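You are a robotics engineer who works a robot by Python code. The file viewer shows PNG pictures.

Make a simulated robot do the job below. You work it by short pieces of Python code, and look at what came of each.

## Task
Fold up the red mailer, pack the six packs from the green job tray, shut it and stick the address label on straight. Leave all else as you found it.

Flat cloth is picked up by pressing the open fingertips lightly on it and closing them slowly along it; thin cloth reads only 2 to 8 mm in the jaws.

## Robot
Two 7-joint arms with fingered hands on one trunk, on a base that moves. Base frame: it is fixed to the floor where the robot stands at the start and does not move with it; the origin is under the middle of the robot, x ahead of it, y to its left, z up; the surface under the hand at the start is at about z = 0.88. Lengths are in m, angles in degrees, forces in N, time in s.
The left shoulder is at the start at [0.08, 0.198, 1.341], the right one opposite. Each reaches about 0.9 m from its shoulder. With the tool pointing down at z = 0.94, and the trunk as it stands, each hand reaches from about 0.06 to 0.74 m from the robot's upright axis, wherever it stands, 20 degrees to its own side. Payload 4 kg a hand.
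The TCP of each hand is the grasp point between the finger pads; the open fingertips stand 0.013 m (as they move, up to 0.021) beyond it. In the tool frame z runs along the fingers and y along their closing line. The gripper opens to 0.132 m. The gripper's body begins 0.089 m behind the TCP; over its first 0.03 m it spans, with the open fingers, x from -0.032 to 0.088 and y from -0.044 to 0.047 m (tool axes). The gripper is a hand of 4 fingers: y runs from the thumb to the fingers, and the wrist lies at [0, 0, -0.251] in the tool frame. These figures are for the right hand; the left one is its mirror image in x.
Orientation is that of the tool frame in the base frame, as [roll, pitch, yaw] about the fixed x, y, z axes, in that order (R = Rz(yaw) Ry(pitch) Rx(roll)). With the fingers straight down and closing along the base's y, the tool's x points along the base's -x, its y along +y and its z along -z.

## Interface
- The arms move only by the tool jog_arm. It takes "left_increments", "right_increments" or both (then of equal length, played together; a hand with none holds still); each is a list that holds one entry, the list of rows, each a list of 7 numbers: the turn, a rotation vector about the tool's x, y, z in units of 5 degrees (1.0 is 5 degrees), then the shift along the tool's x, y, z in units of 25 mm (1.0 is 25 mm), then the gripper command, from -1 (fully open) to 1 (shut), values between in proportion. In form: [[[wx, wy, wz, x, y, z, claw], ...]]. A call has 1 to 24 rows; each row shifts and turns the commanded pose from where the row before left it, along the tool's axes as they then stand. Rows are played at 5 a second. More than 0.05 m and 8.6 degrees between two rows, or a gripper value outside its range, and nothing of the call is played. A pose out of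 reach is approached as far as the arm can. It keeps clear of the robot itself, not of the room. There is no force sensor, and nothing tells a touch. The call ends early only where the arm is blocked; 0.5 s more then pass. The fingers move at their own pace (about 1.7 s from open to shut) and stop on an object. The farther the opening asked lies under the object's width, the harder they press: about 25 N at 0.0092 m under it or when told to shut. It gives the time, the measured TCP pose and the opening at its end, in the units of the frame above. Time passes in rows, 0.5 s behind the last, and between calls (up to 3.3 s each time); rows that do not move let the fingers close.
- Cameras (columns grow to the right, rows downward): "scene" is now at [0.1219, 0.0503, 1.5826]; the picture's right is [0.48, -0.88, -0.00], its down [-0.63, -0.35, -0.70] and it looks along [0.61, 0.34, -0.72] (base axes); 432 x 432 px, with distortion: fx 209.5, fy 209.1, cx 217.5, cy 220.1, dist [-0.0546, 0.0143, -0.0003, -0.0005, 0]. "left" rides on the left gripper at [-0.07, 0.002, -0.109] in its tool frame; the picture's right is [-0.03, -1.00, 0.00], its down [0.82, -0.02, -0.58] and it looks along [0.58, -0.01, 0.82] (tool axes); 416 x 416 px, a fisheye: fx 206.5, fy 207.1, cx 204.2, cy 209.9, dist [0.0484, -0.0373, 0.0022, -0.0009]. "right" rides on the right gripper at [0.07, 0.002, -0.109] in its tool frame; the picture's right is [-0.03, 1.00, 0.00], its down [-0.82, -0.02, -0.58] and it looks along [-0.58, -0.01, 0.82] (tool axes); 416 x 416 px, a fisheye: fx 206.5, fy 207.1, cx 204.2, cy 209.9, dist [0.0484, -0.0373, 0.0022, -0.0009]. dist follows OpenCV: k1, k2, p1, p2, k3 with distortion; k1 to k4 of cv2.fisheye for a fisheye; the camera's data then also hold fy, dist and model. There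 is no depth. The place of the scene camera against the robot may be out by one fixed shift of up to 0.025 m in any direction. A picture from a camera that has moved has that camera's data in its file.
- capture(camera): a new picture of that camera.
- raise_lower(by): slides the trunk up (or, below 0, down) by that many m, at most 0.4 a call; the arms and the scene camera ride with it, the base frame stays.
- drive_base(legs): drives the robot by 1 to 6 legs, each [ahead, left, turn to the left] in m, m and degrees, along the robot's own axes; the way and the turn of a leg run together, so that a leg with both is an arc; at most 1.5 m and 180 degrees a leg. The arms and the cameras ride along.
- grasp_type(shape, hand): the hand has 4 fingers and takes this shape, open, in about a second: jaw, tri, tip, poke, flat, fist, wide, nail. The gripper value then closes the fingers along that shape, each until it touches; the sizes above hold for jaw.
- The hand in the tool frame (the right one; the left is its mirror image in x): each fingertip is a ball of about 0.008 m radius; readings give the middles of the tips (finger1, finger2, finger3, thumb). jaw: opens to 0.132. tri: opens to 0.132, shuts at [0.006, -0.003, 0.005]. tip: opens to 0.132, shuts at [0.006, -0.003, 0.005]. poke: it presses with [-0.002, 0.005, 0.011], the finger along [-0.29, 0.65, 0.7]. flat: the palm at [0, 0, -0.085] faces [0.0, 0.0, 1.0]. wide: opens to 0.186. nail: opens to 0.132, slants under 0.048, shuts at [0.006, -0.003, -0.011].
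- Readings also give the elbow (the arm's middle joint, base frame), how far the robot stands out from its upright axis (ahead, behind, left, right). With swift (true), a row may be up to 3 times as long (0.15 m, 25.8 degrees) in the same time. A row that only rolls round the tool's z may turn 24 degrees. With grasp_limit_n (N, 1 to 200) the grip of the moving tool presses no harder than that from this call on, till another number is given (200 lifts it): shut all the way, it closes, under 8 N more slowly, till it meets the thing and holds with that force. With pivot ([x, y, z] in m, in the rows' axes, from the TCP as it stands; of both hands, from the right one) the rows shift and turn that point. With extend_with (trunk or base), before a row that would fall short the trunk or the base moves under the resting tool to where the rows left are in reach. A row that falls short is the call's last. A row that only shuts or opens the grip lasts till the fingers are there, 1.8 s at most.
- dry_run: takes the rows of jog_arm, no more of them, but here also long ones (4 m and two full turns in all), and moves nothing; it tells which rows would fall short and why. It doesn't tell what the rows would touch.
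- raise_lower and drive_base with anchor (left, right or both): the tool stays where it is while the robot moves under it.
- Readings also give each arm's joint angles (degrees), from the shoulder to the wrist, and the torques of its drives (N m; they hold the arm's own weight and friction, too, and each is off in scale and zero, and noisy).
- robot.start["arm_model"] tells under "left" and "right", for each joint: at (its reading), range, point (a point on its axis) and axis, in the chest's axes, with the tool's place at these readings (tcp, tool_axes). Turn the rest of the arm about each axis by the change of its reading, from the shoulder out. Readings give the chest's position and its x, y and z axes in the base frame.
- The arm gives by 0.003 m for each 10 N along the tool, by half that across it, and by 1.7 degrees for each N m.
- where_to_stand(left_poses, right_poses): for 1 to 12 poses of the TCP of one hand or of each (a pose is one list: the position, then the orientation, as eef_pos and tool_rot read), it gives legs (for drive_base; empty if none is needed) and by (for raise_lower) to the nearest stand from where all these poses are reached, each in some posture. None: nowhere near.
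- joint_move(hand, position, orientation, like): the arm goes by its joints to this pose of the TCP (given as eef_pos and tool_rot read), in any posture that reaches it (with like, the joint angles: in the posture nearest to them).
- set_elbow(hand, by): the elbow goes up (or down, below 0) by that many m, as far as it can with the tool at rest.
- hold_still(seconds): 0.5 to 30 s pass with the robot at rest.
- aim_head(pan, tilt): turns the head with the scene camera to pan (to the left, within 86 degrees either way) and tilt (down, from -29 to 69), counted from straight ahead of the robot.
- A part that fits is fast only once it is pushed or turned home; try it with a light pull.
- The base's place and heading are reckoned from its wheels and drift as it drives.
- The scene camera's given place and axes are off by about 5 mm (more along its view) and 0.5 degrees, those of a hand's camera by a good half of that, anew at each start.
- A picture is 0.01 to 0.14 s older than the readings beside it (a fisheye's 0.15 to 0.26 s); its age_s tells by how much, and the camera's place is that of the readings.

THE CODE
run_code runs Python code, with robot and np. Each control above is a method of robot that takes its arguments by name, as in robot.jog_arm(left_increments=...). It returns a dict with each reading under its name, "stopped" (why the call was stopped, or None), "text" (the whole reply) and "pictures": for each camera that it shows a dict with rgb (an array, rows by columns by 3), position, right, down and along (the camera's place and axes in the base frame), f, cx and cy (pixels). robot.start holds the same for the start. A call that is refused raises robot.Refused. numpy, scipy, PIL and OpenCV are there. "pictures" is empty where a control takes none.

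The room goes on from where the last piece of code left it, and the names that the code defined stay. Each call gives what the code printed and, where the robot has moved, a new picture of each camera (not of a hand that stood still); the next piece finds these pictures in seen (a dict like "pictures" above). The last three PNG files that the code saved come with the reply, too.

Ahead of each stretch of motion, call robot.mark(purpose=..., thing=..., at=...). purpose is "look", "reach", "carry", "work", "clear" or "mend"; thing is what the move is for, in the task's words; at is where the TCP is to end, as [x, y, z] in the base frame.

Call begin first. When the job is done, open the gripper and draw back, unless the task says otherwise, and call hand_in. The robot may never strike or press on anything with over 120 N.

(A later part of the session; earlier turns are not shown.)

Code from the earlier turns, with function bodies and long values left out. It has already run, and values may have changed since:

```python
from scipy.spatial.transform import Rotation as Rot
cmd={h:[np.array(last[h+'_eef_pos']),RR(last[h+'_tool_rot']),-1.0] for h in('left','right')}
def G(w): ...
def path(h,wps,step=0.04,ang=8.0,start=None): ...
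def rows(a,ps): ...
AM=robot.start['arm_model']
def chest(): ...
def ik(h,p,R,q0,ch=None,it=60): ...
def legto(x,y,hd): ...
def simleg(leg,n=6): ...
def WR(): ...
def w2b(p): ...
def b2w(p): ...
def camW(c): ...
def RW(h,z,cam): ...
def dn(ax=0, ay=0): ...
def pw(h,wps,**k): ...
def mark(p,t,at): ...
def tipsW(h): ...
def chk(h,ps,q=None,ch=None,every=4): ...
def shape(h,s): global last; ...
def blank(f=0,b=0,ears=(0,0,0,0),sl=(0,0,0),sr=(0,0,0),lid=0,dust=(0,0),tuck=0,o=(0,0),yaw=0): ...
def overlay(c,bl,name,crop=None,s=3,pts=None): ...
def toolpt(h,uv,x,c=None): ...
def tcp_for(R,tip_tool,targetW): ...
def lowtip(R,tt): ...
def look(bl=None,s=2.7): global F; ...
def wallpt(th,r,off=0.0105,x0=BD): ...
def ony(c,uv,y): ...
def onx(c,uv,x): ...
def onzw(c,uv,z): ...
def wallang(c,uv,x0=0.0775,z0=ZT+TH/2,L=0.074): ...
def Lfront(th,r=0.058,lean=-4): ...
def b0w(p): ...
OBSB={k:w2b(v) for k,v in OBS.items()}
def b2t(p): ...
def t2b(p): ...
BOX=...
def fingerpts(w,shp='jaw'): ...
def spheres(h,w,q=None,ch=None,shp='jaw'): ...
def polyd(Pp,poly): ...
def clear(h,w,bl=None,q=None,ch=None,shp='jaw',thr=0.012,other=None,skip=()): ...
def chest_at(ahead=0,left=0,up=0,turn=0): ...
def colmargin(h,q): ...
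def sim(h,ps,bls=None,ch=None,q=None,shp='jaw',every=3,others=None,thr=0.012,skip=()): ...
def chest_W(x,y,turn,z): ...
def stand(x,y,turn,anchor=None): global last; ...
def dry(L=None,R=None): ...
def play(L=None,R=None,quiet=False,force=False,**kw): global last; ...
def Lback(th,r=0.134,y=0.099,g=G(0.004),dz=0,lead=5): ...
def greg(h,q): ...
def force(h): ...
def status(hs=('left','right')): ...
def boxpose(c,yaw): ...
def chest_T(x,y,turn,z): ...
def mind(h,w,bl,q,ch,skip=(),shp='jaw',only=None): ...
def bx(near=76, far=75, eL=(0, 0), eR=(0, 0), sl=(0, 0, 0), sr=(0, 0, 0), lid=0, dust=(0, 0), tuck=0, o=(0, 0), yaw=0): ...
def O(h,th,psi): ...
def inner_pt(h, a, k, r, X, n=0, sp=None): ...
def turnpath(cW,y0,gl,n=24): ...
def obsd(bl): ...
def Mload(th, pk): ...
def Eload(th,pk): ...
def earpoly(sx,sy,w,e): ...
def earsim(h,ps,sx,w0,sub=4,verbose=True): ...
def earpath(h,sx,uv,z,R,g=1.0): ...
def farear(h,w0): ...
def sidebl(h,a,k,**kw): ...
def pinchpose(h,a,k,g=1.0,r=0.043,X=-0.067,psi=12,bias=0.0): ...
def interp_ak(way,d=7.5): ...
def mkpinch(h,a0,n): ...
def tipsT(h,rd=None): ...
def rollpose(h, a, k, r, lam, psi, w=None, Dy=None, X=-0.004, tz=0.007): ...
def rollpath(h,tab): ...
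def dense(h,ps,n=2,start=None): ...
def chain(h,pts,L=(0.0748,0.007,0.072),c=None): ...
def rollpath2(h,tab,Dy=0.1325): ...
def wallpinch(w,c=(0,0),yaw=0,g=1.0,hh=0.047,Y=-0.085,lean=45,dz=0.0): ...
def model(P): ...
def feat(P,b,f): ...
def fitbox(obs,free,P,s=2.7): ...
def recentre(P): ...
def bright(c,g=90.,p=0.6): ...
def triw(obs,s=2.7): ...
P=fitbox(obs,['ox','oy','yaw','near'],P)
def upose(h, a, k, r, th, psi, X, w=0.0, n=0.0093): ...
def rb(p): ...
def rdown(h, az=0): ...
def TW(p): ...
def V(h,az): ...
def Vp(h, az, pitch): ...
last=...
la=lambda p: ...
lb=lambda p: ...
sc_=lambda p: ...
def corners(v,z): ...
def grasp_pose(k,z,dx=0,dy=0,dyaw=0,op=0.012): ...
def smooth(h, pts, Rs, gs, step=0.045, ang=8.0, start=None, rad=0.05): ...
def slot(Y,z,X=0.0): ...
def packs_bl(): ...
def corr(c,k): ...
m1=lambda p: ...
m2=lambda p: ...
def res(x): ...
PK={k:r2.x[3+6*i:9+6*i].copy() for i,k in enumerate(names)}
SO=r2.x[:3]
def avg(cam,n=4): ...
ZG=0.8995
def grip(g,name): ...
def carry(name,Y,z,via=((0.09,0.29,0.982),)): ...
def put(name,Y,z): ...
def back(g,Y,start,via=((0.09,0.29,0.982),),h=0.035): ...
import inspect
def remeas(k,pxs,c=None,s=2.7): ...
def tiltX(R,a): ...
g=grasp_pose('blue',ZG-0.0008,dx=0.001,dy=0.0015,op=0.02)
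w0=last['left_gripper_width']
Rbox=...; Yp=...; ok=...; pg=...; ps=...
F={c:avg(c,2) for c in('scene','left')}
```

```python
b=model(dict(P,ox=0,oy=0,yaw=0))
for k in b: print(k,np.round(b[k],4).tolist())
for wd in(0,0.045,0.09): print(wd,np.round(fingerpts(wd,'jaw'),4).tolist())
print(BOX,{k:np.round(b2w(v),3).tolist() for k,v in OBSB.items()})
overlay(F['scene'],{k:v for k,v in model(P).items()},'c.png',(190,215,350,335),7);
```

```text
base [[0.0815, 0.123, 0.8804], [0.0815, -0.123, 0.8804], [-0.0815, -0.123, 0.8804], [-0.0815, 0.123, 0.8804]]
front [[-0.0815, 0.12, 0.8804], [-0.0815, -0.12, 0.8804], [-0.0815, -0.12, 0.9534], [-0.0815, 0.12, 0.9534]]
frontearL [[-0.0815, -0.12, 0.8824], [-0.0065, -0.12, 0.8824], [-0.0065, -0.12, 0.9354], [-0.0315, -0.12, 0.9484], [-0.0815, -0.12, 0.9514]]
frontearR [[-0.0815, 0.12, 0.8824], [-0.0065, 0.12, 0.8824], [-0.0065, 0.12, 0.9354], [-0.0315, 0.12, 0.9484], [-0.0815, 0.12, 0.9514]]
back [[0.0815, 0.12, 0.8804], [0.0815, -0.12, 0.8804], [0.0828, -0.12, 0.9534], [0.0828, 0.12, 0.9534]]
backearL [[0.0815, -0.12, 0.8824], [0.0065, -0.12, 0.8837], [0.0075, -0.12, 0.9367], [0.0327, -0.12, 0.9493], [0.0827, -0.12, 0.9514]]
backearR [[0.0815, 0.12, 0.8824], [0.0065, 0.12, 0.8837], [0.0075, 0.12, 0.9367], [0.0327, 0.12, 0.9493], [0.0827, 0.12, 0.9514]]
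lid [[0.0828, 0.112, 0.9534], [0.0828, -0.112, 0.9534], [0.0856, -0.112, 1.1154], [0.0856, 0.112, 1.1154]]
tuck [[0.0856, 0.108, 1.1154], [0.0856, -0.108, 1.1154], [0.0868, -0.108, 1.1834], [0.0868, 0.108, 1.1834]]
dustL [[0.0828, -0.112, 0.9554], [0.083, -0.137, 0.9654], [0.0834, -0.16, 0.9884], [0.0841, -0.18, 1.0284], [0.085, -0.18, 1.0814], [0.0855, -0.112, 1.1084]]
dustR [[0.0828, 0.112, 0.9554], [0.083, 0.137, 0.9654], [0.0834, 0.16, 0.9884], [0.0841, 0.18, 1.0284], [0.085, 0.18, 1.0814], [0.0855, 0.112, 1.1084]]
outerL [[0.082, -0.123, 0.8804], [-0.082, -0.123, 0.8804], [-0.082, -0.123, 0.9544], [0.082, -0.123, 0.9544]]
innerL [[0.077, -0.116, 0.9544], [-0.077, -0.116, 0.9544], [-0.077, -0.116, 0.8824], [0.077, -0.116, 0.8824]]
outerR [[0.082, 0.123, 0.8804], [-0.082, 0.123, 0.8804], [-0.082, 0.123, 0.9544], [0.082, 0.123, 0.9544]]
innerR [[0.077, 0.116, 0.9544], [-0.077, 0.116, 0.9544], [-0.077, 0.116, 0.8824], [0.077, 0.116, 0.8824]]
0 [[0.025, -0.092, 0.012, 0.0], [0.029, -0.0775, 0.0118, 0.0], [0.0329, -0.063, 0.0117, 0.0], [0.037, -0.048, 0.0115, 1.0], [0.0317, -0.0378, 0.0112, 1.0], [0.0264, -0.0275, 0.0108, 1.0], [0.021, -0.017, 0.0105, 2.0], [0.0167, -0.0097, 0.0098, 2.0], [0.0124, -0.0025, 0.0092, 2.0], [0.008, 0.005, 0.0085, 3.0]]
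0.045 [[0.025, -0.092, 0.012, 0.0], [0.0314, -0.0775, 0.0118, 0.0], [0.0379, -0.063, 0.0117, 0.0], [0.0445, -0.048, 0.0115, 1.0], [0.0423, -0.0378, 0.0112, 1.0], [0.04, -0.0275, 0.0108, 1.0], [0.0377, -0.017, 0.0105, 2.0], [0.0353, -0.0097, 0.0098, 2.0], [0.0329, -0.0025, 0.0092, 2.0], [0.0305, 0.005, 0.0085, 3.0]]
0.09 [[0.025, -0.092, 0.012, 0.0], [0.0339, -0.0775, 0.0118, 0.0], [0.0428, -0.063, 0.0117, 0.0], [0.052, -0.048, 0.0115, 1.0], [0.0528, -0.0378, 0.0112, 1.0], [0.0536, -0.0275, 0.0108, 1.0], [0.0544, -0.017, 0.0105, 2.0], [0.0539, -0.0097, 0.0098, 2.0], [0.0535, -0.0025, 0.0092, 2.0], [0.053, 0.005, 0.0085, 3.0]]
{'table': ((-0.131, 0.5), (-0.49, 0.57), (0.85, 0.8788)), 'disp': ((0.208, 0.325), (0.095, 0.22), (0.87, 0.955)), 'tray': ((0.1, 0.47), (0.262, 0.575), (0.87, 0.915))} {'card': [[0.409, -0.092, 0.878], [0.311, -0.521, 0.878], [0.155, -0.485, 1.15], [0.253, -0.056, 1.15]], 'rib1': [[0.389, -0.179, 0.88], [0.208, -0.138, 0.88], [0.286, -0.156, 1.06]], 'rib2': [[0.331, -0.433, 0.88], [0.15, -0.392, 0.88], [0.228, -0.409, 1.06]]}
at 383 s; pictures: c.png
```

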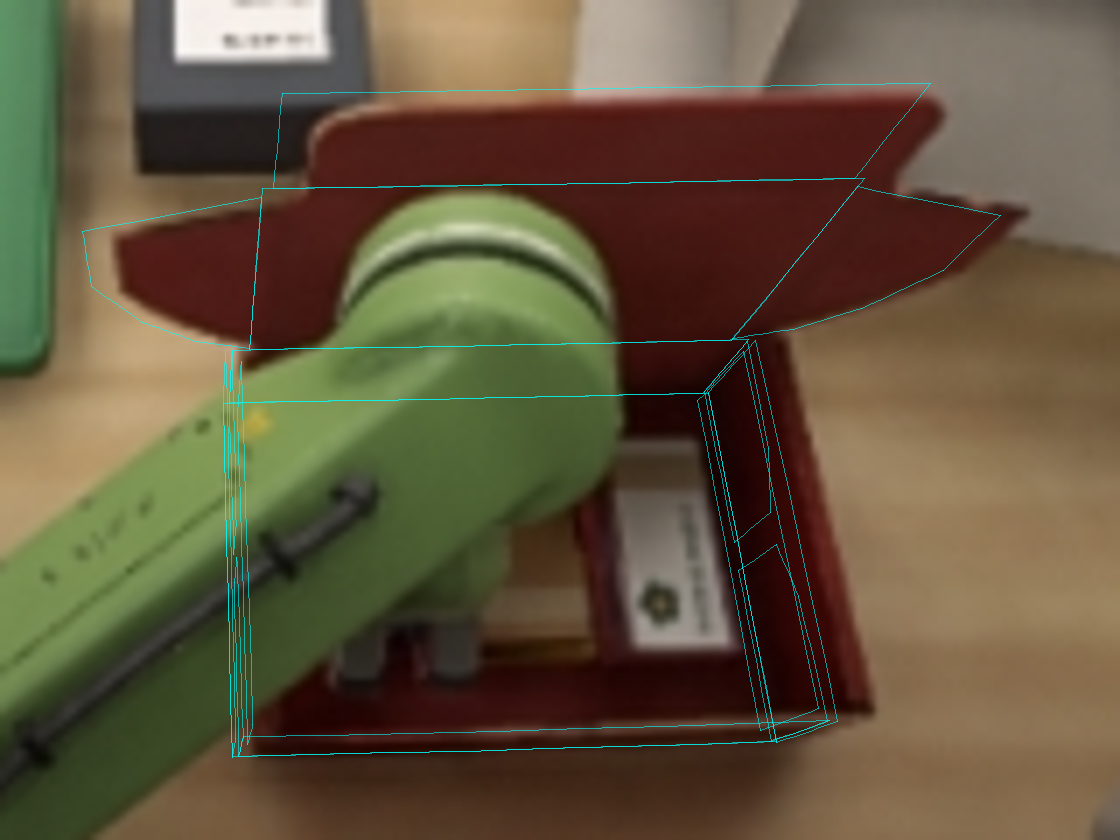

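```python
print(SO)
im=overlay(F['left'],model(P),'a.png',None,2.7)
c=dict(F['scene']); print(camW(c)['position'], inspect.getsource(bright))
```

```text
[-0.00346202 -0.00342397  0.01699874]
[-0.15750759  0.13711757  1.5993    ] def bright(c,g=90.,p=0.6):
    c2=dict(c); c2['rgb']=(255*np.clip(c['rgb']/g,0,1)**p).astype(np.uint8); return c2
at 383 s; pictures: a.png
```

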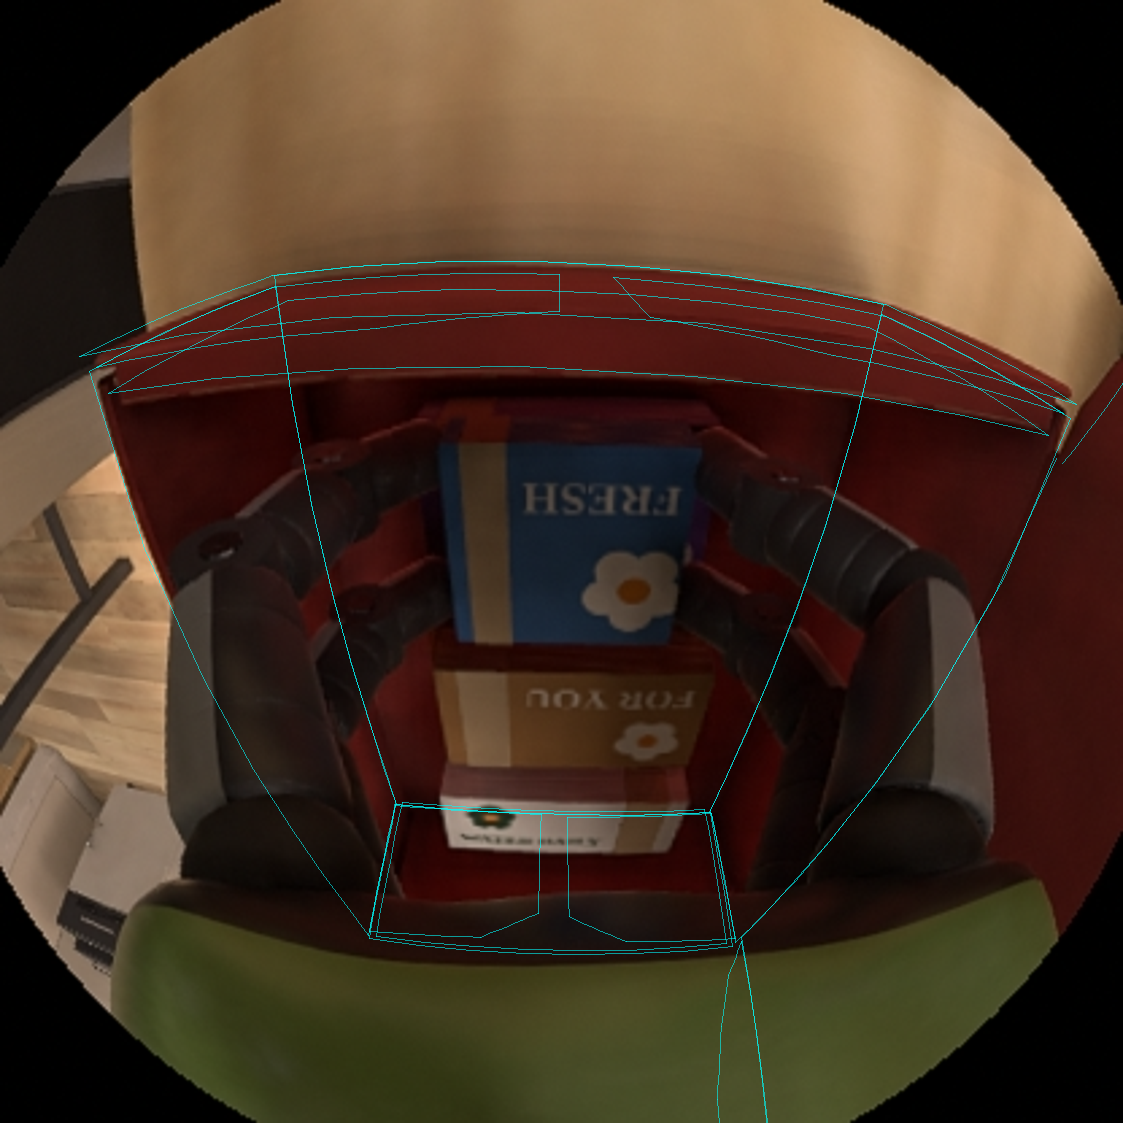

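```python
def Hf(h,inw,pitch):  # pointing ahead, turned inward by inw, pitched down; camera on the outer side
    s=1 if h=='left' else -1; a=np.radians(-s*inw+P['yaw']); p=np.radians(pitch)
    return RW(h,[np.cos(a)*np.cos(p),np.sin(a)*np.cos(p),-np.sin(p)],[-s*np.sin(a),s*np.cos(a),0])
keys=[((0.0,0.06,1.0),0,90),((0.0,0.03,1.15),0,55),((0.11,0,1.20),0,40),((0.07,0,1.17),0,28),((0.03,0,1.10),0,15),((0.03,0.15,1.1),10,25),((0.11,0.20,1.05),25,35),((0.04,0.135,1.05),25,35),((-0.02,0.135,0.975),25,35),((-0.1,0.12,1.05),10,50),((-0.05,0,1.01),0,60),((-0.09,0,0.965),0,90)]
rg=AM['left']['rg']
for cx in(-0.27,-0.35,-0.42,-0.48,-0.54,-0.6):
  for cz in(1.3,1.375,1.45):
    ch=chest_W(cx,0,0,cz); q=np.array(last['left_joint angles']); out=[]
    for p,i,pt in keys:
        q,e,a=ik('left',w2b(p),Hf('left',i,pt),q,ch,it=100)
        m=np.minimum(q-rg[:,0],rg[:,1]-q); j=m.argmin()
        out.append('X%d'%(j+1) if e>0.002 or a>1 else '%d:%d'%(j+1,m[j]))
    print(cx,cz,' '.join(out))
```

```text
-0.27 1.3 X2 X2 6:3 6:19 1:11 X2 4:0 X2 X2 X2 X2 X2
-0.27 1.375 2:0 X2 6:10 4:14 1:11 X1 X4 X2 X2 X2 X2 X2
-0.27 1.45 2:6 2:0 2:22 2:17 1:11 2:0 X1 X1 2:6 X2 1:21 6:21
-0.35 1.3 X3 X3 6:9 4:23 4:14 X2 7:0 4:0 X2 X2 6:8 3:0
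-0.35 1.375 3:5 3:9 3:24 4:31 2:25 2:0 X4 X4 X4 X2 2:24 6:10
-0.35 1.45 3:21 2:10 3:28 2:22 2:21 7:0 X7 X4 X7 4:0 4:28 6:21
-0.42 1.3 X3 3:0 6:17 4:29 4:17 4:3 7:0 7:5 X4 4:1 3:15 3:0
-0.42 1.375 3:10 3:13 3:29 4:39 2:31 7:2 X7 X4 X4 4:0 2:31 6:11
-0.42 1.45 3:26 2:23 3:32 2:33 2:29 7:0 X7 X7 X7 4:0 4:28 6:16
-0.48 1.3 3:2 6:4 6:27 4:39 4:26 7:15 7:0 7:7 X4 4:5 6:13 6:0
-0.48 1.375 6:17 3:16 3:32 3:41 2:38 7:2 X7 X7 X7 4:0 6:29 6:0
-0.48 1.45 6:31 3:26 3:36 2:42 2:36 7:0 X7 X7 X7 4:0 4:25 6:12
-0.54 1.3 6:8 3:14 3:40 3:44 4:41 7:12 7:0 7:9 X7 4:4 6:5 6:0
-0.54 1.375 6:22 3:22 3:38 3:43 2:46 7:3 X7 X7 X7 4:3 6:31 6:0
-0.54 1.45 6:36 3:30 3:41 7:46 2:45 7:0 X7 X7 X7 4:9 3:29 6:19
-0.6 1.3 6:16 6:23 7:45 7:41 7:42 7:10 X7 7:6 X7 4:4 6:13 6:0
-0.6 1.375 6:30 3:29 7:42 7:40 7:49 7:2 X7 X7 X7 4:9 3:23 6:0
-0.6 1.45 4:32 3:35 7:40 7:42 2:55 7:0 X7 X7 X7 4:10 3:10 3:7
at 383 s; pictures: none, as the robot has not moved
```

```python
rng=np.random.default_rng(0)
def sols(h,p,R,ch,n=60):
    rg=AM[h]['rg']; S=[]
    for i in range(n):
        q0=rg[:,0]+(rg[:,1]-rg[:,0])*rng.random(7); q0[0]=rng.uniform(-30,30)
        q,e,a=ik(h,p,R,q0,ch,it=50)
        if e<0.001 and a<0.5: S.append(q)
    return np.array(S)
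ch=chest_W(-0.52,0,0,1.40)
print(np.round(last['left_joint angles']),np.round(last['right_joint angles']),AM['right']['rg'].tolist())
for p,i,pt in [((0.03,0,1.10),0,15),((0.11,0.20,1.05),25,35),((0.04,0.135,1.05),25,35),((-0.02,0.135,0.975),25,35),((0.11,0.20,1.05),25,55),((-0.02,0.135,0.975),25,55),((-0.05,0,1.01),0,60)]:
    S=sols('left',w2b(p),Hf('left',i,pt),ch); print(p,i,pt,len(S))
    for sg in(-1,1):
        T_=S[S[:,5]*sg>0] if len(S) else S
        if len(T_):
            T_=T_[np.argsort(T_[:,1]+T_[:,2]+T_[:,3])]
            print('   ',[np.round(T_[k]).astype(int).tolist() for k in np.unique(np.linspace(0,len(T_)-1,4).astype(int))])
```

```text
[ -56.  -39.   75.   68.   47. -130.  -76.] [  64.  -28.   90.   56.   51. -130.  -57.] [[-107.0, 107.0], [-66.0, 124.0], [-26.0, 95.0], [2.0, 147.0], [-164.0, 164.0], [-164.0, 164.0], [-172.0, 172.0]]
(0.03, 0, 1.1) 0 15 33
    [[-41, -54, 95, 50, -54, -52, -93], [-41, -44, 75, 68, -46, -56, -102], [-41, -15, 21, 107, -33, -67, -114], [-41, 4, -15, 127, -31, -69, -116]]
    [[-41, -54, 95, 50, 99, 52, 60], [-41, -48, 82, 62, 103, 55, 52], [-41, -16, 23, 106, 111, 66, 30], [-41, 2, -10, 125, 111, 69, 26]]
(0.11, 0.2, 1.05) 25 35 32
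    [[13, -35, 95, 33, 55, -61, 147], [13, -34, 93, 36, 55, -62, 147], [13, -16, 50, 77, 55, -78, 164], [13, 23, -26, 123, 57, -87, 172]]
    [[13, -35, 94, 34, -158, 61, -66], [13, -29, 79, 51, -163, 68, -63], [13, -27, 74, 56, -164, 70, -63], [13, -27, 74, 56, -164, 70, -63]]
(0.04, 0.135, 1.05) 25 35 19
    [[4, -58, 95, 59, 46, -57, 157], [4, -58, 95, 59, 46, -57, 157], [4, -51, 82, 70, 46, -62, 162], [4, -34, 54, 92, 46, -74, 171]]
    [[4, -58, 95, 58, -164, 57, -54], [4, -58, 95, 58, -164, 57, -54], [4, -58, 95, 58, -164, 57, -54], [4, -58, 95, 58, -164, 57, -54]]
(-0.02, 0.135, 0.975) 25 35 15
    [[5, -60, 74, 74, 49, -50, 148], [5, -57, 69, 78, 48, -52, 150], [5, -36, 34, 104, 47, -63, 161], [5, -11, -13, 130, 47, -69, 166]]
    [[5, -63, 80, 70, -156, 48, -60], [5, -53, 63, 83, -161, 54, -56], [5, -46, 51, 92, -164, 58, -55], [5, -46, 51, 92, -164, 58, -55]]
(0.11, 0.2, 1.05) 25 55 32
    [[8, -18, 93, 26, 43, -85, 171], [8, -18, 91, 29, 44, -86, 172], [8, 2, 40, 79, 53, -109, -172], [8, 29, -14, 112, 58, -118, -165]]
    [[8, -2, 48, 72, 164, 107, -62], [8, 7, 30, 86, 161, 112, -63], [8, 20, 5, 102, 159, 117, -65], [8, 27, -9, 109, 158, 118, -65]]
(-0.02, 0.135, 0.975) 25 55 25
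    [[-1, -26, 38, 101, 43, -97, -172], [-1, -14, 17, 115, 45, -102, -169], [-1, 4, -17, 133, 46, -105, -167], [-1, 3, -15, 132, 46, -105, -167]]
    [[-1, -27, 40, 100, 164, 96, -51], [-1, -23, 32, 105, 163, 99, -51], [-1, 8, -26, 137, 160, 105, -53], [-1, 3, -16, 132, 160, 105, -53]]
(-0.05, 0, 1.01) 0 60 27
    [[-37, -46, 94, 54, 10, -93, -114], [-37, -25, 55, 87, 19, -113, -110], [-37, -20, 46, 93, 21, -117, -109], [-37, 11, -10, 127, 28, -129, -104]]
    [[-37, -47, 95, 54, 134, 93, 10], [-37, -23, 51, 90, 124, 115, -5], [-37, 6, -1, 123, 116, 129, -16], [-37, 14, -16, 130, 115, 129, -17]]
at 383 s; pictures: none, as the robot has not moved
```

```python
def Hi(h,inw,pitch):  # pointing ahead, turned inward by inw, pitched down; camera on the inner side
    s=1 if h=='left' else -1; a=np.radians(-s*inw+P['yaw']); p=np.radians(pitch)
    return RW(h,[np.cos(a)*np.cos(p),np.sin(a)*np.cos(p),-np.sin(p)],[s*np.sin(a),-s*np.cos(a),0])
keysR=[((-0.05,-0.3,1.15),20,60),((0.11,0,1.20),0,40),((0.07,0,1.17),0,28),((0.03,0,1.10),0,15),((-0.02,-0.1,1.13),15,25),((0.11,-0.20,1.05),30,35),((0.04,-0.128,1.05),35,35),((-0.015,-0.128,0.975),45,35),((-0.06,-0.13,1.07),20,50),((-0.05,0,1.01),0,60),((-0.09,0,0.965),0,90)]
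rg=AM['left']['rg']
for cx in(-0.42,-0.48,-0.54,-0.6):
  for cz in(1.3,1.375,1.45):
    ch=chest_W(cx,0,0,cz); q=np.array(last['right_joint angles']); out=[]; Q=[]
    for p,i,pt in keysR:
        q,e,a=ik('right',w2b(p),Hi('right',i,pt),q,ch,it=100); Q.append(q)
        m=np.minimum(q-rg[:,0],rg[:,1]-q); j=m.argmin()
        out.append('X%d'%(j+1) if e>0.002 or a>1 else '%d:%d'%(j+1,m[j]))
    print(cx,cz,' '.join(out))
    if cx==-0.54 and cz==1.375: print(np.round(Q).astype(int))
```

```text
-0.42 1.3 X3 6:18 4:29 4:17 4:0 3:39 2:25 2:20 2:1 3:9 3:0
-0.42 1.375 3:0 6:37 4:32 4:27 4:3 2:40 2:26 2:23 2:4 2:21 3:14
-0.42 1.45 2:0 3:16 2:21 2:20 2:0 2:35 2:21 2:21 2:0 2:20 3:26
-0.48 1.3 X3 6:27 4:37 4:23 4:7 4:46 4:33 4:30 4:23 6:23 6:2
-0.48 1.375 3:1 3:32 3:40 2:37 2:12 3:42 2:30 2:27 2:7 3:21 3:10
-0.48 1.45 3:2 3:15 3:23 2:25 2:0 3:37 2:23 2:24 2:0 2:21 3:15
-0.54 1.3 X3 6:38 4:47 4:34 4:20 4:58 4:45 4:42 6:28 6:27 6:3
-0.54 1.375 3:3 3:30 3:34 2:41 2:18 3:39 3:33 2:34 2:15 3:17 3:12
[[  26  -29   92   71   80 -144   22]
 [ -27    4   64   65   13 -105   52]
 [ -32  -13   60   83   -3  -87   50]
 [ -38  -25   45   93  -30  -61   60]
 [  -9  -48   61  109   26  -67   11]
 [  15  -11   56   66   63  -85  -21]
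 [   9  -27   61   80   62  -86  -18]
 [  14  -32   54   80   74  -88  -36]
 [  -2  -51   76   96   43 -100   15]
 [ -34  -33   78   68   18 -106   64]
 [ -28  -17   83   38   48 -131   74]]
-0.54 1.45 3:3 3:20 3:24 2:34 2:0 3:28 3:21 3:29 2:0 3:6 3:9
-0.6 1.3 3:7 3:48 3:49 4:50 4:38 3:55 3:48 3:53 3:28 3:32 6:13
-0.6 1.375 3:4 3:29 3:29 3:41 3:22 3:36 3:27 3:33 3:8 3:12 3:15
-0.6 1.45 3:6 3:27 3:27 3:42 2:14 4:30 3:25 3:33 3:2 3:9 4:6
at 383 s; pictures: none, as the robot has not moved
```

```python
mark('clear','blue pack',slot(0.075,1.005,-0.004))
ps=path('left',[(None,None,G(0.062),{'n':1})])
ps+=pw('left',[(slot(0.063,0.96,-0.001),None,None,{'n':1}),(slot(0.075,1.005,-0.004),None,None,{'n':2})],start=ps[-1])
if play(L=ps):
    mark('reach','lid of the mailer',(-0.274,-0.06,1.005))
    stand(-0.54,0,0)
    last=robot.aim_head(pan=0,tilt=48)
    look(model(P))
```

```text
left W [-0.0092  0.0761  1.0032] err [-0.6  0.2 -1.8] rot [-0.1 -0.2 -0.2] w 0.0624 q [ -55  -47   92   68   61 -149  -63] pushes [-0.7  0.9  1.8]
t 385.2 chestW [-0.271  0.137  1.375] stopped None
[-0.269 -0.139 -0.1  ] head pan, tilt: [0.1, 58.0]
left W [-0.2786 -0.0651  1.0051] err [0. 0. 0.] rot [0. 0. 0.] w 0.0624 q [ -55  -47   92   68   61 -149  -63] pushes [ 0.5 -0.4 -0.4]
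right W [-0.2545 -0.5854  1.0508] err [0. 0. 0.] rot [0. 0. 0.] w 0.0306 q [  64  -28   91   56   52 -131  -57] pushes [-0.3  1.3  0.4]
t 387.8 chestW [-0.542 -0.004  1.375] stopped None
at 389 s; pictures: scene, right, left, a.png, b.png, c.png
```

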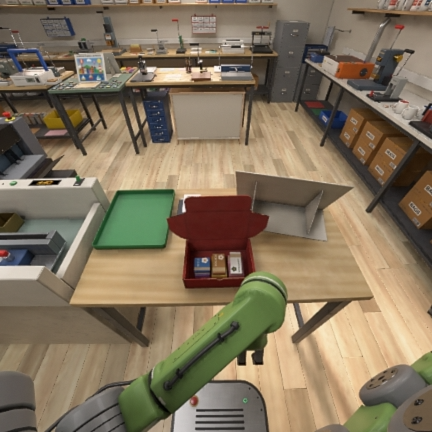

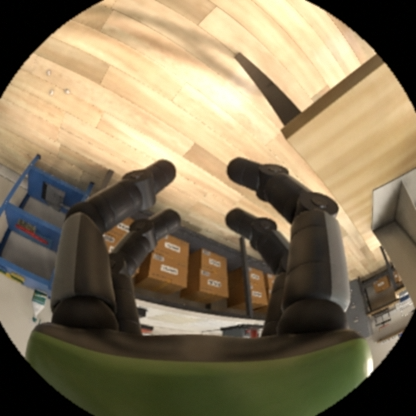

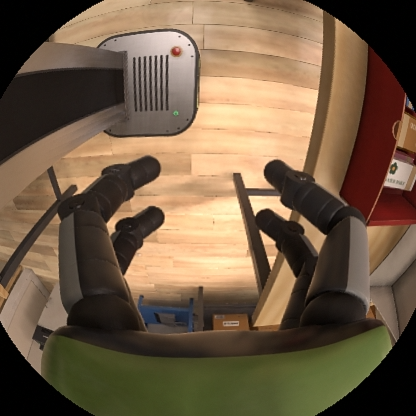

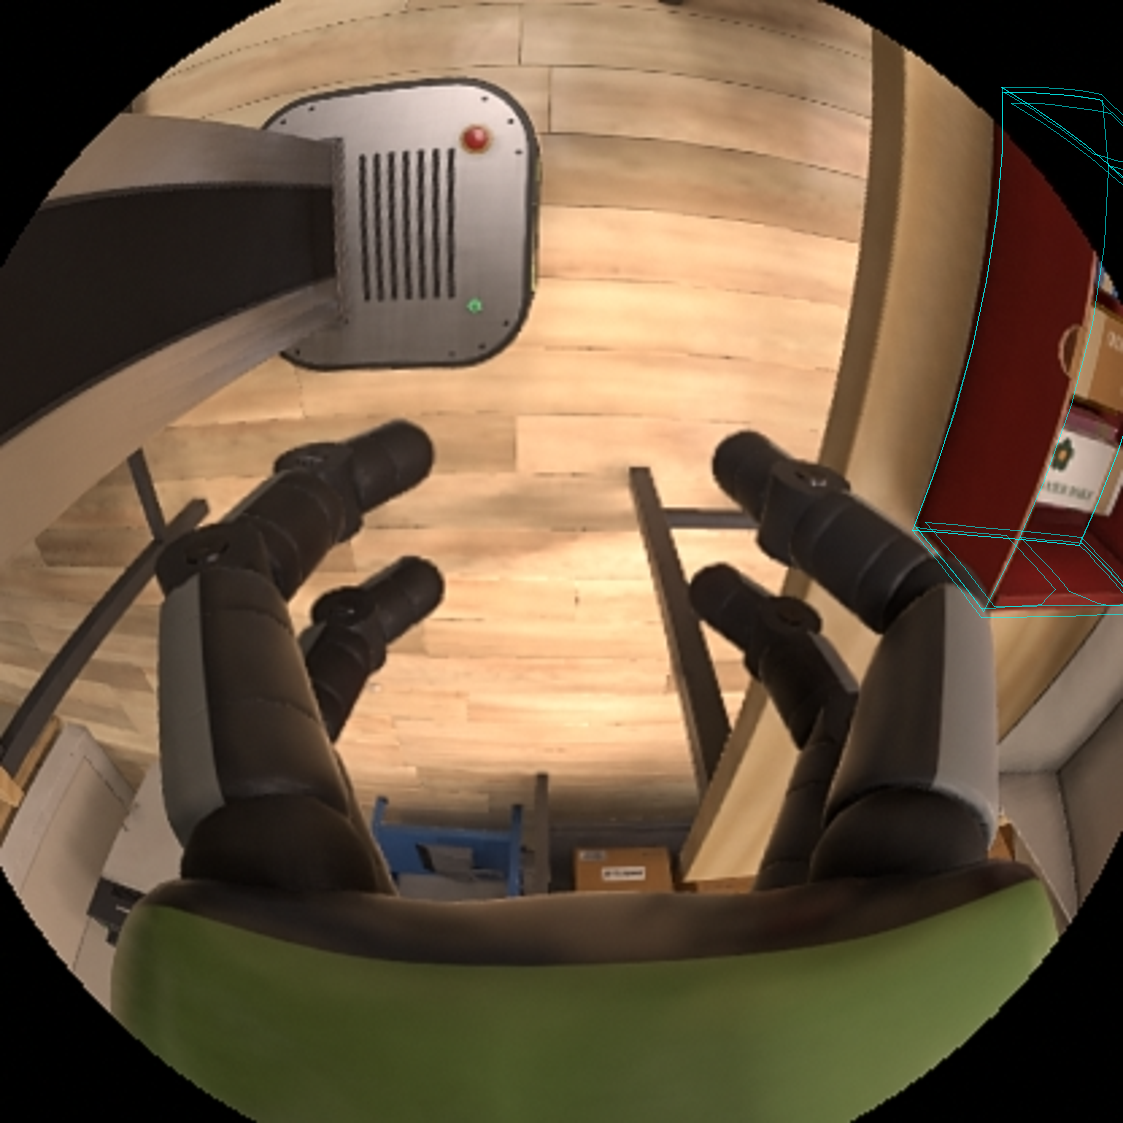

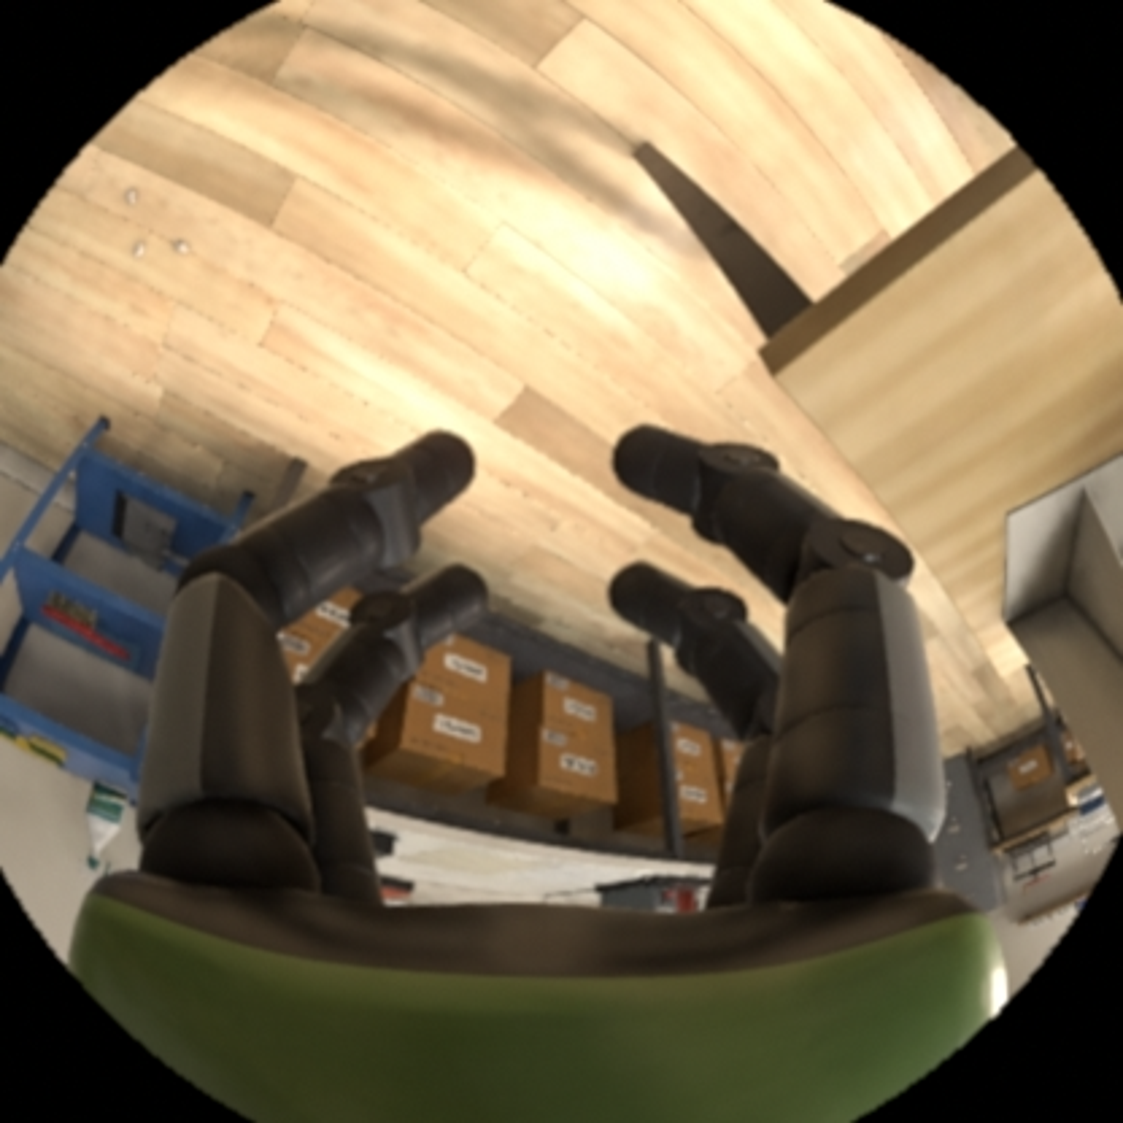

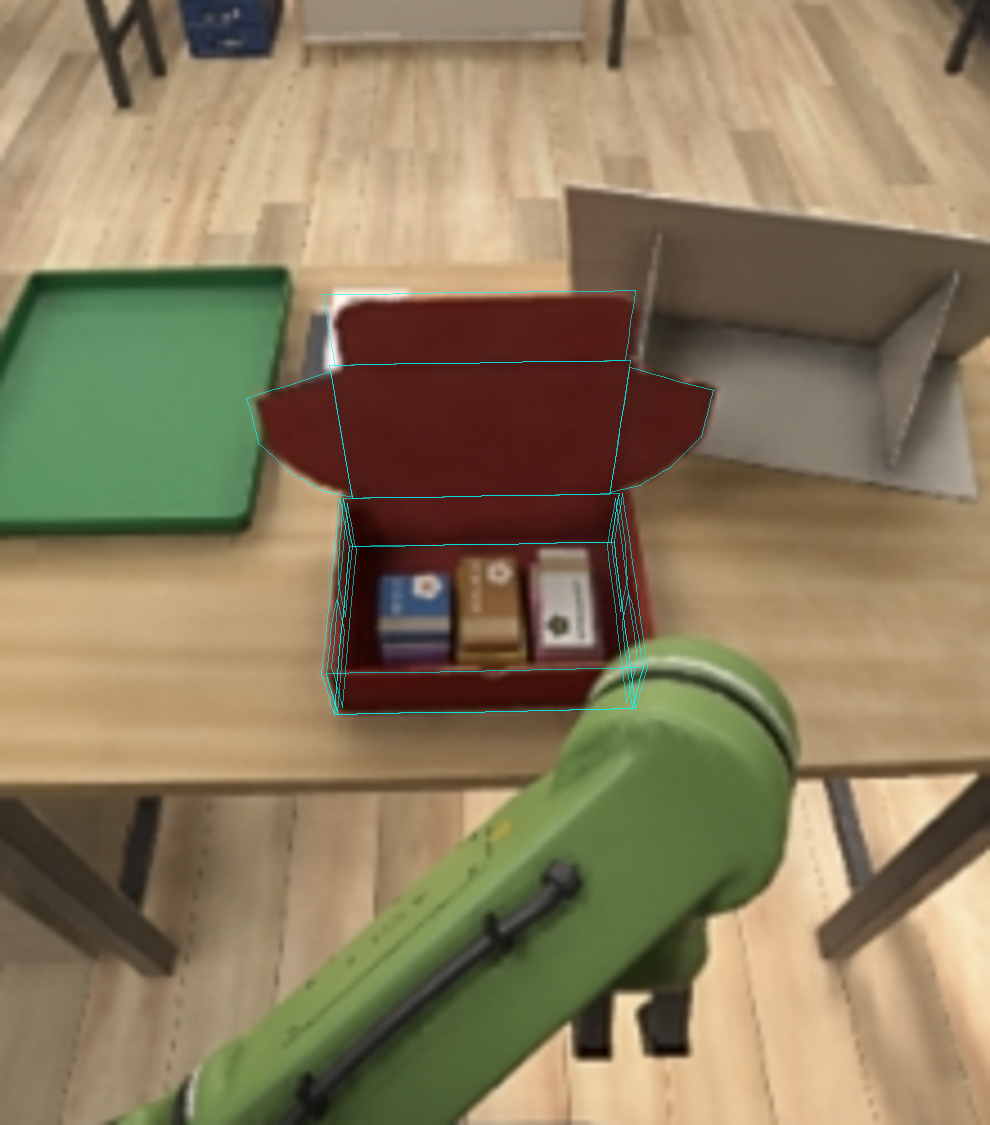

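```python
pL=smooth('left',[(-0.16,0.17,1.05),(0.0,0.25,1.055),(0.075,0.232,1.055)],[None,Hi('left',30,35),None],[1.0,None,None],rad=0.1)
pR=smooth('right',[(-0.08,-0.25,1.2),(0.04,-0.03,1.235),(0.095,0.002,1.225)],[None,Hi('right',0,40),None],[1.0,None,None],rad=0.1)
def resamp(h,ps,n,start=None):
    a=[start or cmd[h]]+list(ps); out=[]
    for t in np.linspace(0,len(ps),n+1)[1:]:
        i=min(int(t),len(ps)-1); f=t-i
        out.append([a[i][0]*(1-f)+a[i+1][0]*f,a[i][1]*Rot.from_rotvec((a[i][1].inv()*a[i+1][1]).as_rotvec()*f),a[i+1][2]])
    return out
print(len(pL),len(pR)); n=max(len(pL),len(pR)); pL=resamp('left',pL,n); pR=resamp('right',pR,n)
bl=model(P)
QL=sim('left',pL,bl); oth=[spheres('left',w,q)[0] for w,q in zip(pL,QL)]
QR=sim('right',pR,bl,others=oth); print(dry(pL,pR))
```

```text
21 17
l 0 [-0.269 -0.045  1.009] [ -49  -52   92   74   62 -146  -63]   
l 3 [-0.238  0.015  1.02 ] [ -27  -62   89   89   67 -138  -66]   
l 6 [-0.208  0.075  1.032] [  -3  -66   87   94   76 -135  -66]   
l 7 [-0.198  0.095  1.036] [   4  -66   87   93   80 -135  -65]  COLUMN 0.012 
l 8 [-0.187  0.114  1.039] [  11  -66   88   91   83 -134  -64]  COLUMN 0.000 
l 9 [-0.174  0.132  1.042] [  17  -65   89   89   86 -133  -63]  COLUMN 0.000 
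l 10 [-0.16   0.15   1.045] [  22  -64   89   86   87 -131  -61]  COLUMN 0.000 
l 11 [-0.144  0.166  1.048] [  26  -62   89   83   88 -129  -58]  COLUMN 0.000 
l 12 [-0.127  0.181  1.05 ] [  29  -59   89   80   88 -125  -55]  COLUMN 0.000 
l 13 [-0.108  0.194  1.051] [  30  -56   88   77   87 -121  -52]  COLUMN 0.000 
l 14 [-0.089  0.205  1.052] [  31  -54   88   75   86 -115  -49]  COLUMN 0.000 
l 15 [-0.069  0.216  1.053] [  31  -51   86   73   83 -110  -46]  COLUMN 0.000 
l 16 [-0.048  0.226  1.053] [  31  -49   85   71   80 -104  -42]  COLUMN 0.000 
l 17 [-0.028  0.236  1.054] [ 30 -47  85  69  77 -97 -37]  COLUMN 0.000 
l 18 [-0.006  0.242  1.055] [ 28 -45  84  68  73 -90 -32]  COLUMN 0.000 
l 20 [0.075 0.232 1.055] [ 21 -27  79  53  66 -82 -28]   
r 0 [-0.24  -0.557  1.063] [  61  -33   95   58   55 -133  -50]   
r 2 [-0.21  -0.5    1.089] [  55  -38   95   69   65 -143  -31]  COLUMN 0.008 
r 3 [-0.196 -0.472  1.101] [  52  -41   95   74   70 -147  -21]  COLUMN -0.001 
r 4 [-0.181 -0.444  1.114] [  48  -42   95   79   73 -150  -12]  COLUMN 0.000 
r 5 [-0.166 -0.415  1.126] [  44  -44   95   83   76 -152   -3]  COLUMN 0.000 
r 6 [-0.151 -0.387  1.139] [  39  -45   95   86   77 -153    5]  COLUMN 0.000 
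r 7 [-0.137 -0.359  1.152] [  34  -46   95   89   77 -153   12]  COLUMN 0.000 
r 8 [-0.122 -0.33   1.164] [  29  -45   95   91   76 -152   19]  COLUMN 0.000 
r 9 [-0.107 -0.302  1.176] [  23  -45   95   92   72 -150   25]  COLUMN 0.000 
r 10 [-0.092 -0.273  1.186] [  16  -44   95   93   68 -147   30]  COLUMN 0.000 
r 11 [-0.076 -0.244  1.196] [  10  -41   94   93   63 -145   34]  COLUMN 0.000 
r 12 [-0.06  -0.214  1.203] [   3  -38   92   92   58 -142   38]   
r 15 [-0.012 -0.125  1.22 ] [ -14  -26   85   88   39 -132   48]   
r 18 [ 0.041 -0.038  1.232] [ -27  -10   75   78   21 -119   55]   
r 20 [0.095 0.002 1.225] [ -29    4   67   66   15 -110   54]   
DRY left left hand would fall short: row 9 (row 9: the arm would meet the robot's body; short by 0.019 m and 6.0 degrees; another posture of the arm reaches the last pose; with extend_with the robot looks for a place from which the rows are in reach)
DRY right right hand would fall short: row 16, 17, 18, 19, 20, 21 (row 16: the arm would meet the other arm; short by 0.006 m and 1.0 degrees; the last pose is in reach with the trunk moved by -0.4 m; with extend_with the robot looks for a place from which the rows are in reach)
False
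at 389 s; pictures: scene
```

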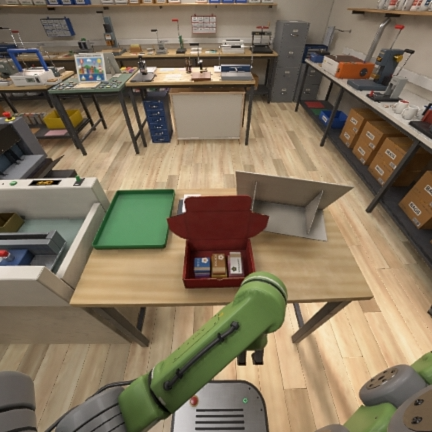

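```python
def polar(h,goal,bulge=0.0,lift=0.0,start=None,g=None,step=0.045,ang=8.0,ease=1.0):
    a=start or cmd[h]; c,C=chest(); sh=c+C@AM[h]['P'][0]
    def pol(w):
        v=w[0]+w[1].apply([0,0,-0.251])-sh; v=C.T@v; return np.array([np.hypot(v[0],v[1]),np.arctan2(v[1],v[0]),v[2]])
    A_,B_=pol(a),pol(goal); rv=(a[1].inv()*goal[1]).as_rotvec()
    def at(t):
        x=A_+(B_-A_)*t+np.array([bulge,0,lift])*np.sin(np.pi*t); R=a[1]*Rot.from_rotvec(rv*t**ease)
        return [sh+C@np.array([x[0]*np.cos(x[1]),x[0]*np.sin(x[1]),x[2]])+R.apply([0,0,0.251]),R,goal[2] if g is None else g]
    ts=np.linspace(0,1,200); PR=[at(t) for t in ts]
    cost=np.r_[0,np.cumsum([max(np.linalg.norm(b[0]-a_[0])/step,np.degrees((a_[1].inv()*b[1]).magnitude())/ang) for a_,b in zip(PR[:-1],PR[1:])])]
    n=int(np.ceil(cost[-1])); return [at(np.interp(c_,cost,ts)) for c_ in np.linspace(0,cost[-1],n+1)[1:]]
def dry2(L,R):
    t=robot.dry_run(left_increments=[rows(cmd['left'],L)],right_increments=[rows(cmd['right'],R)])['text']; print(t.split('\n')[:2]); return t
gL=[w2b([0.075,0.232,1.055]),Hi('left',30,35),1.0]; gR=[w2b([0.095,0.002,1.225]),Hi('right',0,40),1.0]
pL=polar('left',gL,bulge=0.05,lift=0.02); pR=polar('right',gR,bulge=0.0,lift=0.0)
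print(len(pL),len(pR)); n=max(len(pL),len(pR)); pL=resamp('left',pL,n); pR=resamp('right',pR,n)
QL=sim('left',pL,bl,thr=0.03); oth=[spheres('left',w,q)[0] for w,q in zip(pL,QL)]
QR=sim('right',pR,bl,others=oth,thr=0.03); dry2(pL,pR);
```

```text
20 17
l 0 [-0.258 -0.077  1.006] [ -51  -43   90   66   61 -145  -62]   
l 3 [-0.185 -0.098  1.013] [ -40  -32   85   62   61 -133  -59]   
l 6 [-0.104 -0.091  1.026] [ -28  -24   80   58   61 -122  -55]   
l 9 [-0.029 -0.054  1.04 ] [ -17  -19   77   56   62 -111  -50]   
l 12 [0.031 0.012 1.052] [  -6  -18   75   56   64 -101  -45]   tip-lid 22
l 13 [0.046 0.039 1.055] [ -2 -18  74  56  64 -98 -42]   tip-lid 8 | mid-tuck 24 | mid-dustR 30
l 14 [0.058 0.068 1.057] [  2 -19  74  56  65 -95 -40]   tip-lid -6 | mid-tuck 11 | dist-dustR 11
l 15 [0.068 0.099 1.058] [  6 -20  74  56  65 -93 -38]   dist-lid -9 | mid-tuck 1 | dist-dustR -8
l 16 [0.074 0.131 1.059] [ 10 -21  74  57  65 -90 -35]   tip-lid 5 | mid-tuck 23 | mid-dustR -10
l 17 [0.077 0.164 1.058] [ 13 -22  74  57  66 -88 -32]   tip-lid 22 | dist-dustR -4
l 18 [0.077 0.198 1.057] [ 17 -24  74  58  66 -86 -29]   tip-dustR -5
l 19 [0.075 0.232 1.055] [ 21 -25  74  58  66 -84 -26]   tip-dustR 21
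r 0 [-0.221 -0.568  1.056] [  60  -27   92   53   52 -130  -50]   
r 3 [-0.127 -0.507  1.072] [  46  -26   95   50   53 -128  -33]   
r 6 [-0.044 -0.431  1.092] [  33  -23   95   48   51 -123  -17]   
r 9 [ 0.025 -0.344  1.115] [  20  -20   95   47   47 -117   -2]   
r 12 [ 0.076 -0.246  1.143] [   6  -16   94   46   39 -109   12]   
r 15 [ 0.103 -0.14   1.175] [  -8  -12   92   46   28 -103   28]   dist-tuck 11
r 16 [ 0.106 -0.104  1.187] [ -13  -11   92   45   24 -101   34]   dist-tuck -9
r 17 [ 0.106 -0.068  1.199] [ -18   -9   91   45   19 -100   39]   dist-tuck 0
r 18 [ 0.102 -0.033  1.212] [-23  -8  91  45  14 -99  45]   dist-tuck 12
r 19 [0.095 0.002 1.225] [-29  -6  90  44   9 -99  52]   dist-tuck 25
['every row is in reach', 'left fingertips at the last pose, as now bent (base frame): [[0.841, 0.228, 1.083], [0.831, 0.193, 1.084], [0.874, 0.181, 1.019], [0.884, 0.216, 1.019]]']
at 389 s; pictures: scene
```

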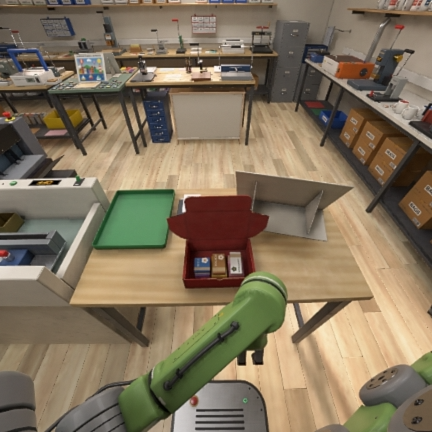

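```python
gL1=[w2b([0.03,0.245,1.057]),Hi('left',27,45),1.0]
pL=polar('left',gL1,bulge=0.02,lift=0.02); pL+=path('left',[gL],start=pL[-1],step=0.025)
gR1=[w2b([0.095,0.002,1.235]),Hi('right',0,40),1.0]
pR=polar('right',gR1,bulge=0.0,lift=0.06)
print(len(pL),len(pR)); n=max(len(pL),len(pR)); pL=resamp('left',pL,n); pR=resamp('right',pR,n)
QL=sim('left',pL,bl,thr=0.03); oth=[spheres('left',w,q)[0] for w,q in zip(pL,QL)]
QR=sim('right',pR,bl,others=oth,thr=0.03); dry2(pL,pR);
```

```text
22 17
l 0 [-0.261 -0.07   1.007] [ -51  -45   91   67   61 -146  -61]   
l 3 [-0.2   -0.073  1.018] [ -40  -39   89   66   61 -137  -56]   
l 6 [-0.135 -0.057  1.031] [ -28  -35   87   64   61 -127  -50]   
l 9 [-0.072 -0.018  1.044] [ -17  -32   86   63   61 -119  -43]   
l 12 [-0.019  0.042  1.055] [  -6  -31   84   62   61 -110  -35]   
l 15 [0.017 0.121 1.06 ] [   6  -32   84   62   61 -103  -27]  COLUMN 0.014 
l 16 [0.024 0.151 1.06 ] [  10  -32   84   62   61 -101  -24]   tip-dustR 27
l 17 [0.029 0.181 1.06 ] [ 13 -32  83  62  61 -99 -21]   tip-dustR 23
l 18 [0.031 0.213 1.059] [ 17 -33  83  62  61 -97 -18]   
l 21 [0.075 0.232 1.055] [ 21 -25  75  58  66 -84 -27]   tip-dustR 21
r 0 [-0.226 -0.571  1.063] [  60  -27   93   53   53 -132  -50]   
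r 3 [-0.143 -0.519  1.1  ] [  49  -23   95   51   59 -137  -29]   
r 6 [-0.068 -0.456  1.135] [  37  -18   95   50   61 -138  -11]   
r 9 [-0.002 -0.382  1.167] [  26  -13   95   48   59 -135    3]   
r 12 [ 0.052 -0.297  1.193] [  14   -8   93   47   52 -128   14]   
r 15 [ 0.09  -0.202  1.212] [   0   -5   91   48   41 -120   26]   
r 17 [ 0.104 -0.135  1.222] [  -9   -4   88   49   33 -114   34]   tip-tuck 25
r 18 [ 0.106 -0.101  1.225] [ -14   -3   87   50   28 -111   38]   dist-tuck 26
r 19 [ 0.106 -0.066  1.229] [ -18   -3   86   50   23 -109   42]   dist-tuck 29
r 21 [0.095 0.002 1.235] [ -29   -2   83   51   12 -104   53]   
['every row is in reach', 'left fingertips at the last pose, as now bent (base frame): [[0.841, 0.228, 1.083], [0.831, 0.193, 1.084], [0.874, 0.181, 1.019], [0.884, 0.216, 1.019]]']
at 389 s; pictures: scene
```

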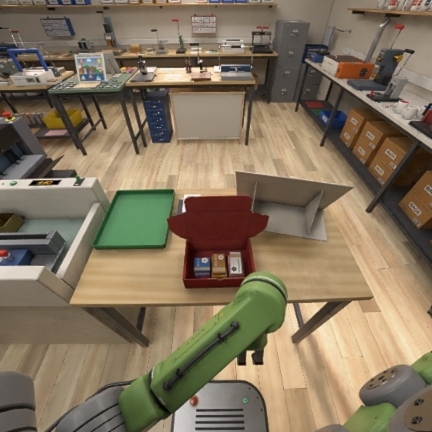

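```python
mark('reach','tuck flap and dust flap of the mailer',(0.095,0.002,1.235))
play(L=pL,R=pR,force=True,grasp_limit_n=200)
def look(bl=None,s=2.7,crop=(140,160,300,310)):
    global F
    F={c:avg(c,2) for c in('scene','left','right')}
    overlay(F['left'],bl,'a.png',None,s); overlay(F['right'],bl,'b.png',None,s); overlay(F['scene'],None,'c.png',crop,6)
look(model(P))
```

```text
left W [0.0759 0.2323 1.0533] err [ 0.9  0.3 -1.7] rot [-0.2  0.2  0.3] w 0.0 q [ 21 -26  74  60  65 -84 -25] pushes [-2.6  0.   1.4]
right W [0.0949 0.004  1.2316] err [-0.1  2.  -3.4] rot [-0.3 -0.  -0. ] w 0.0 q [ -29   -4   87   49   11 -103   52] pushes [ 1.3 -0.2 -0.8]
t 394.3 chestW [-0.537  0.001  1.373] stopped None
at 394 s; pictures: scene, right, left, a.png, b.png, c.png
```

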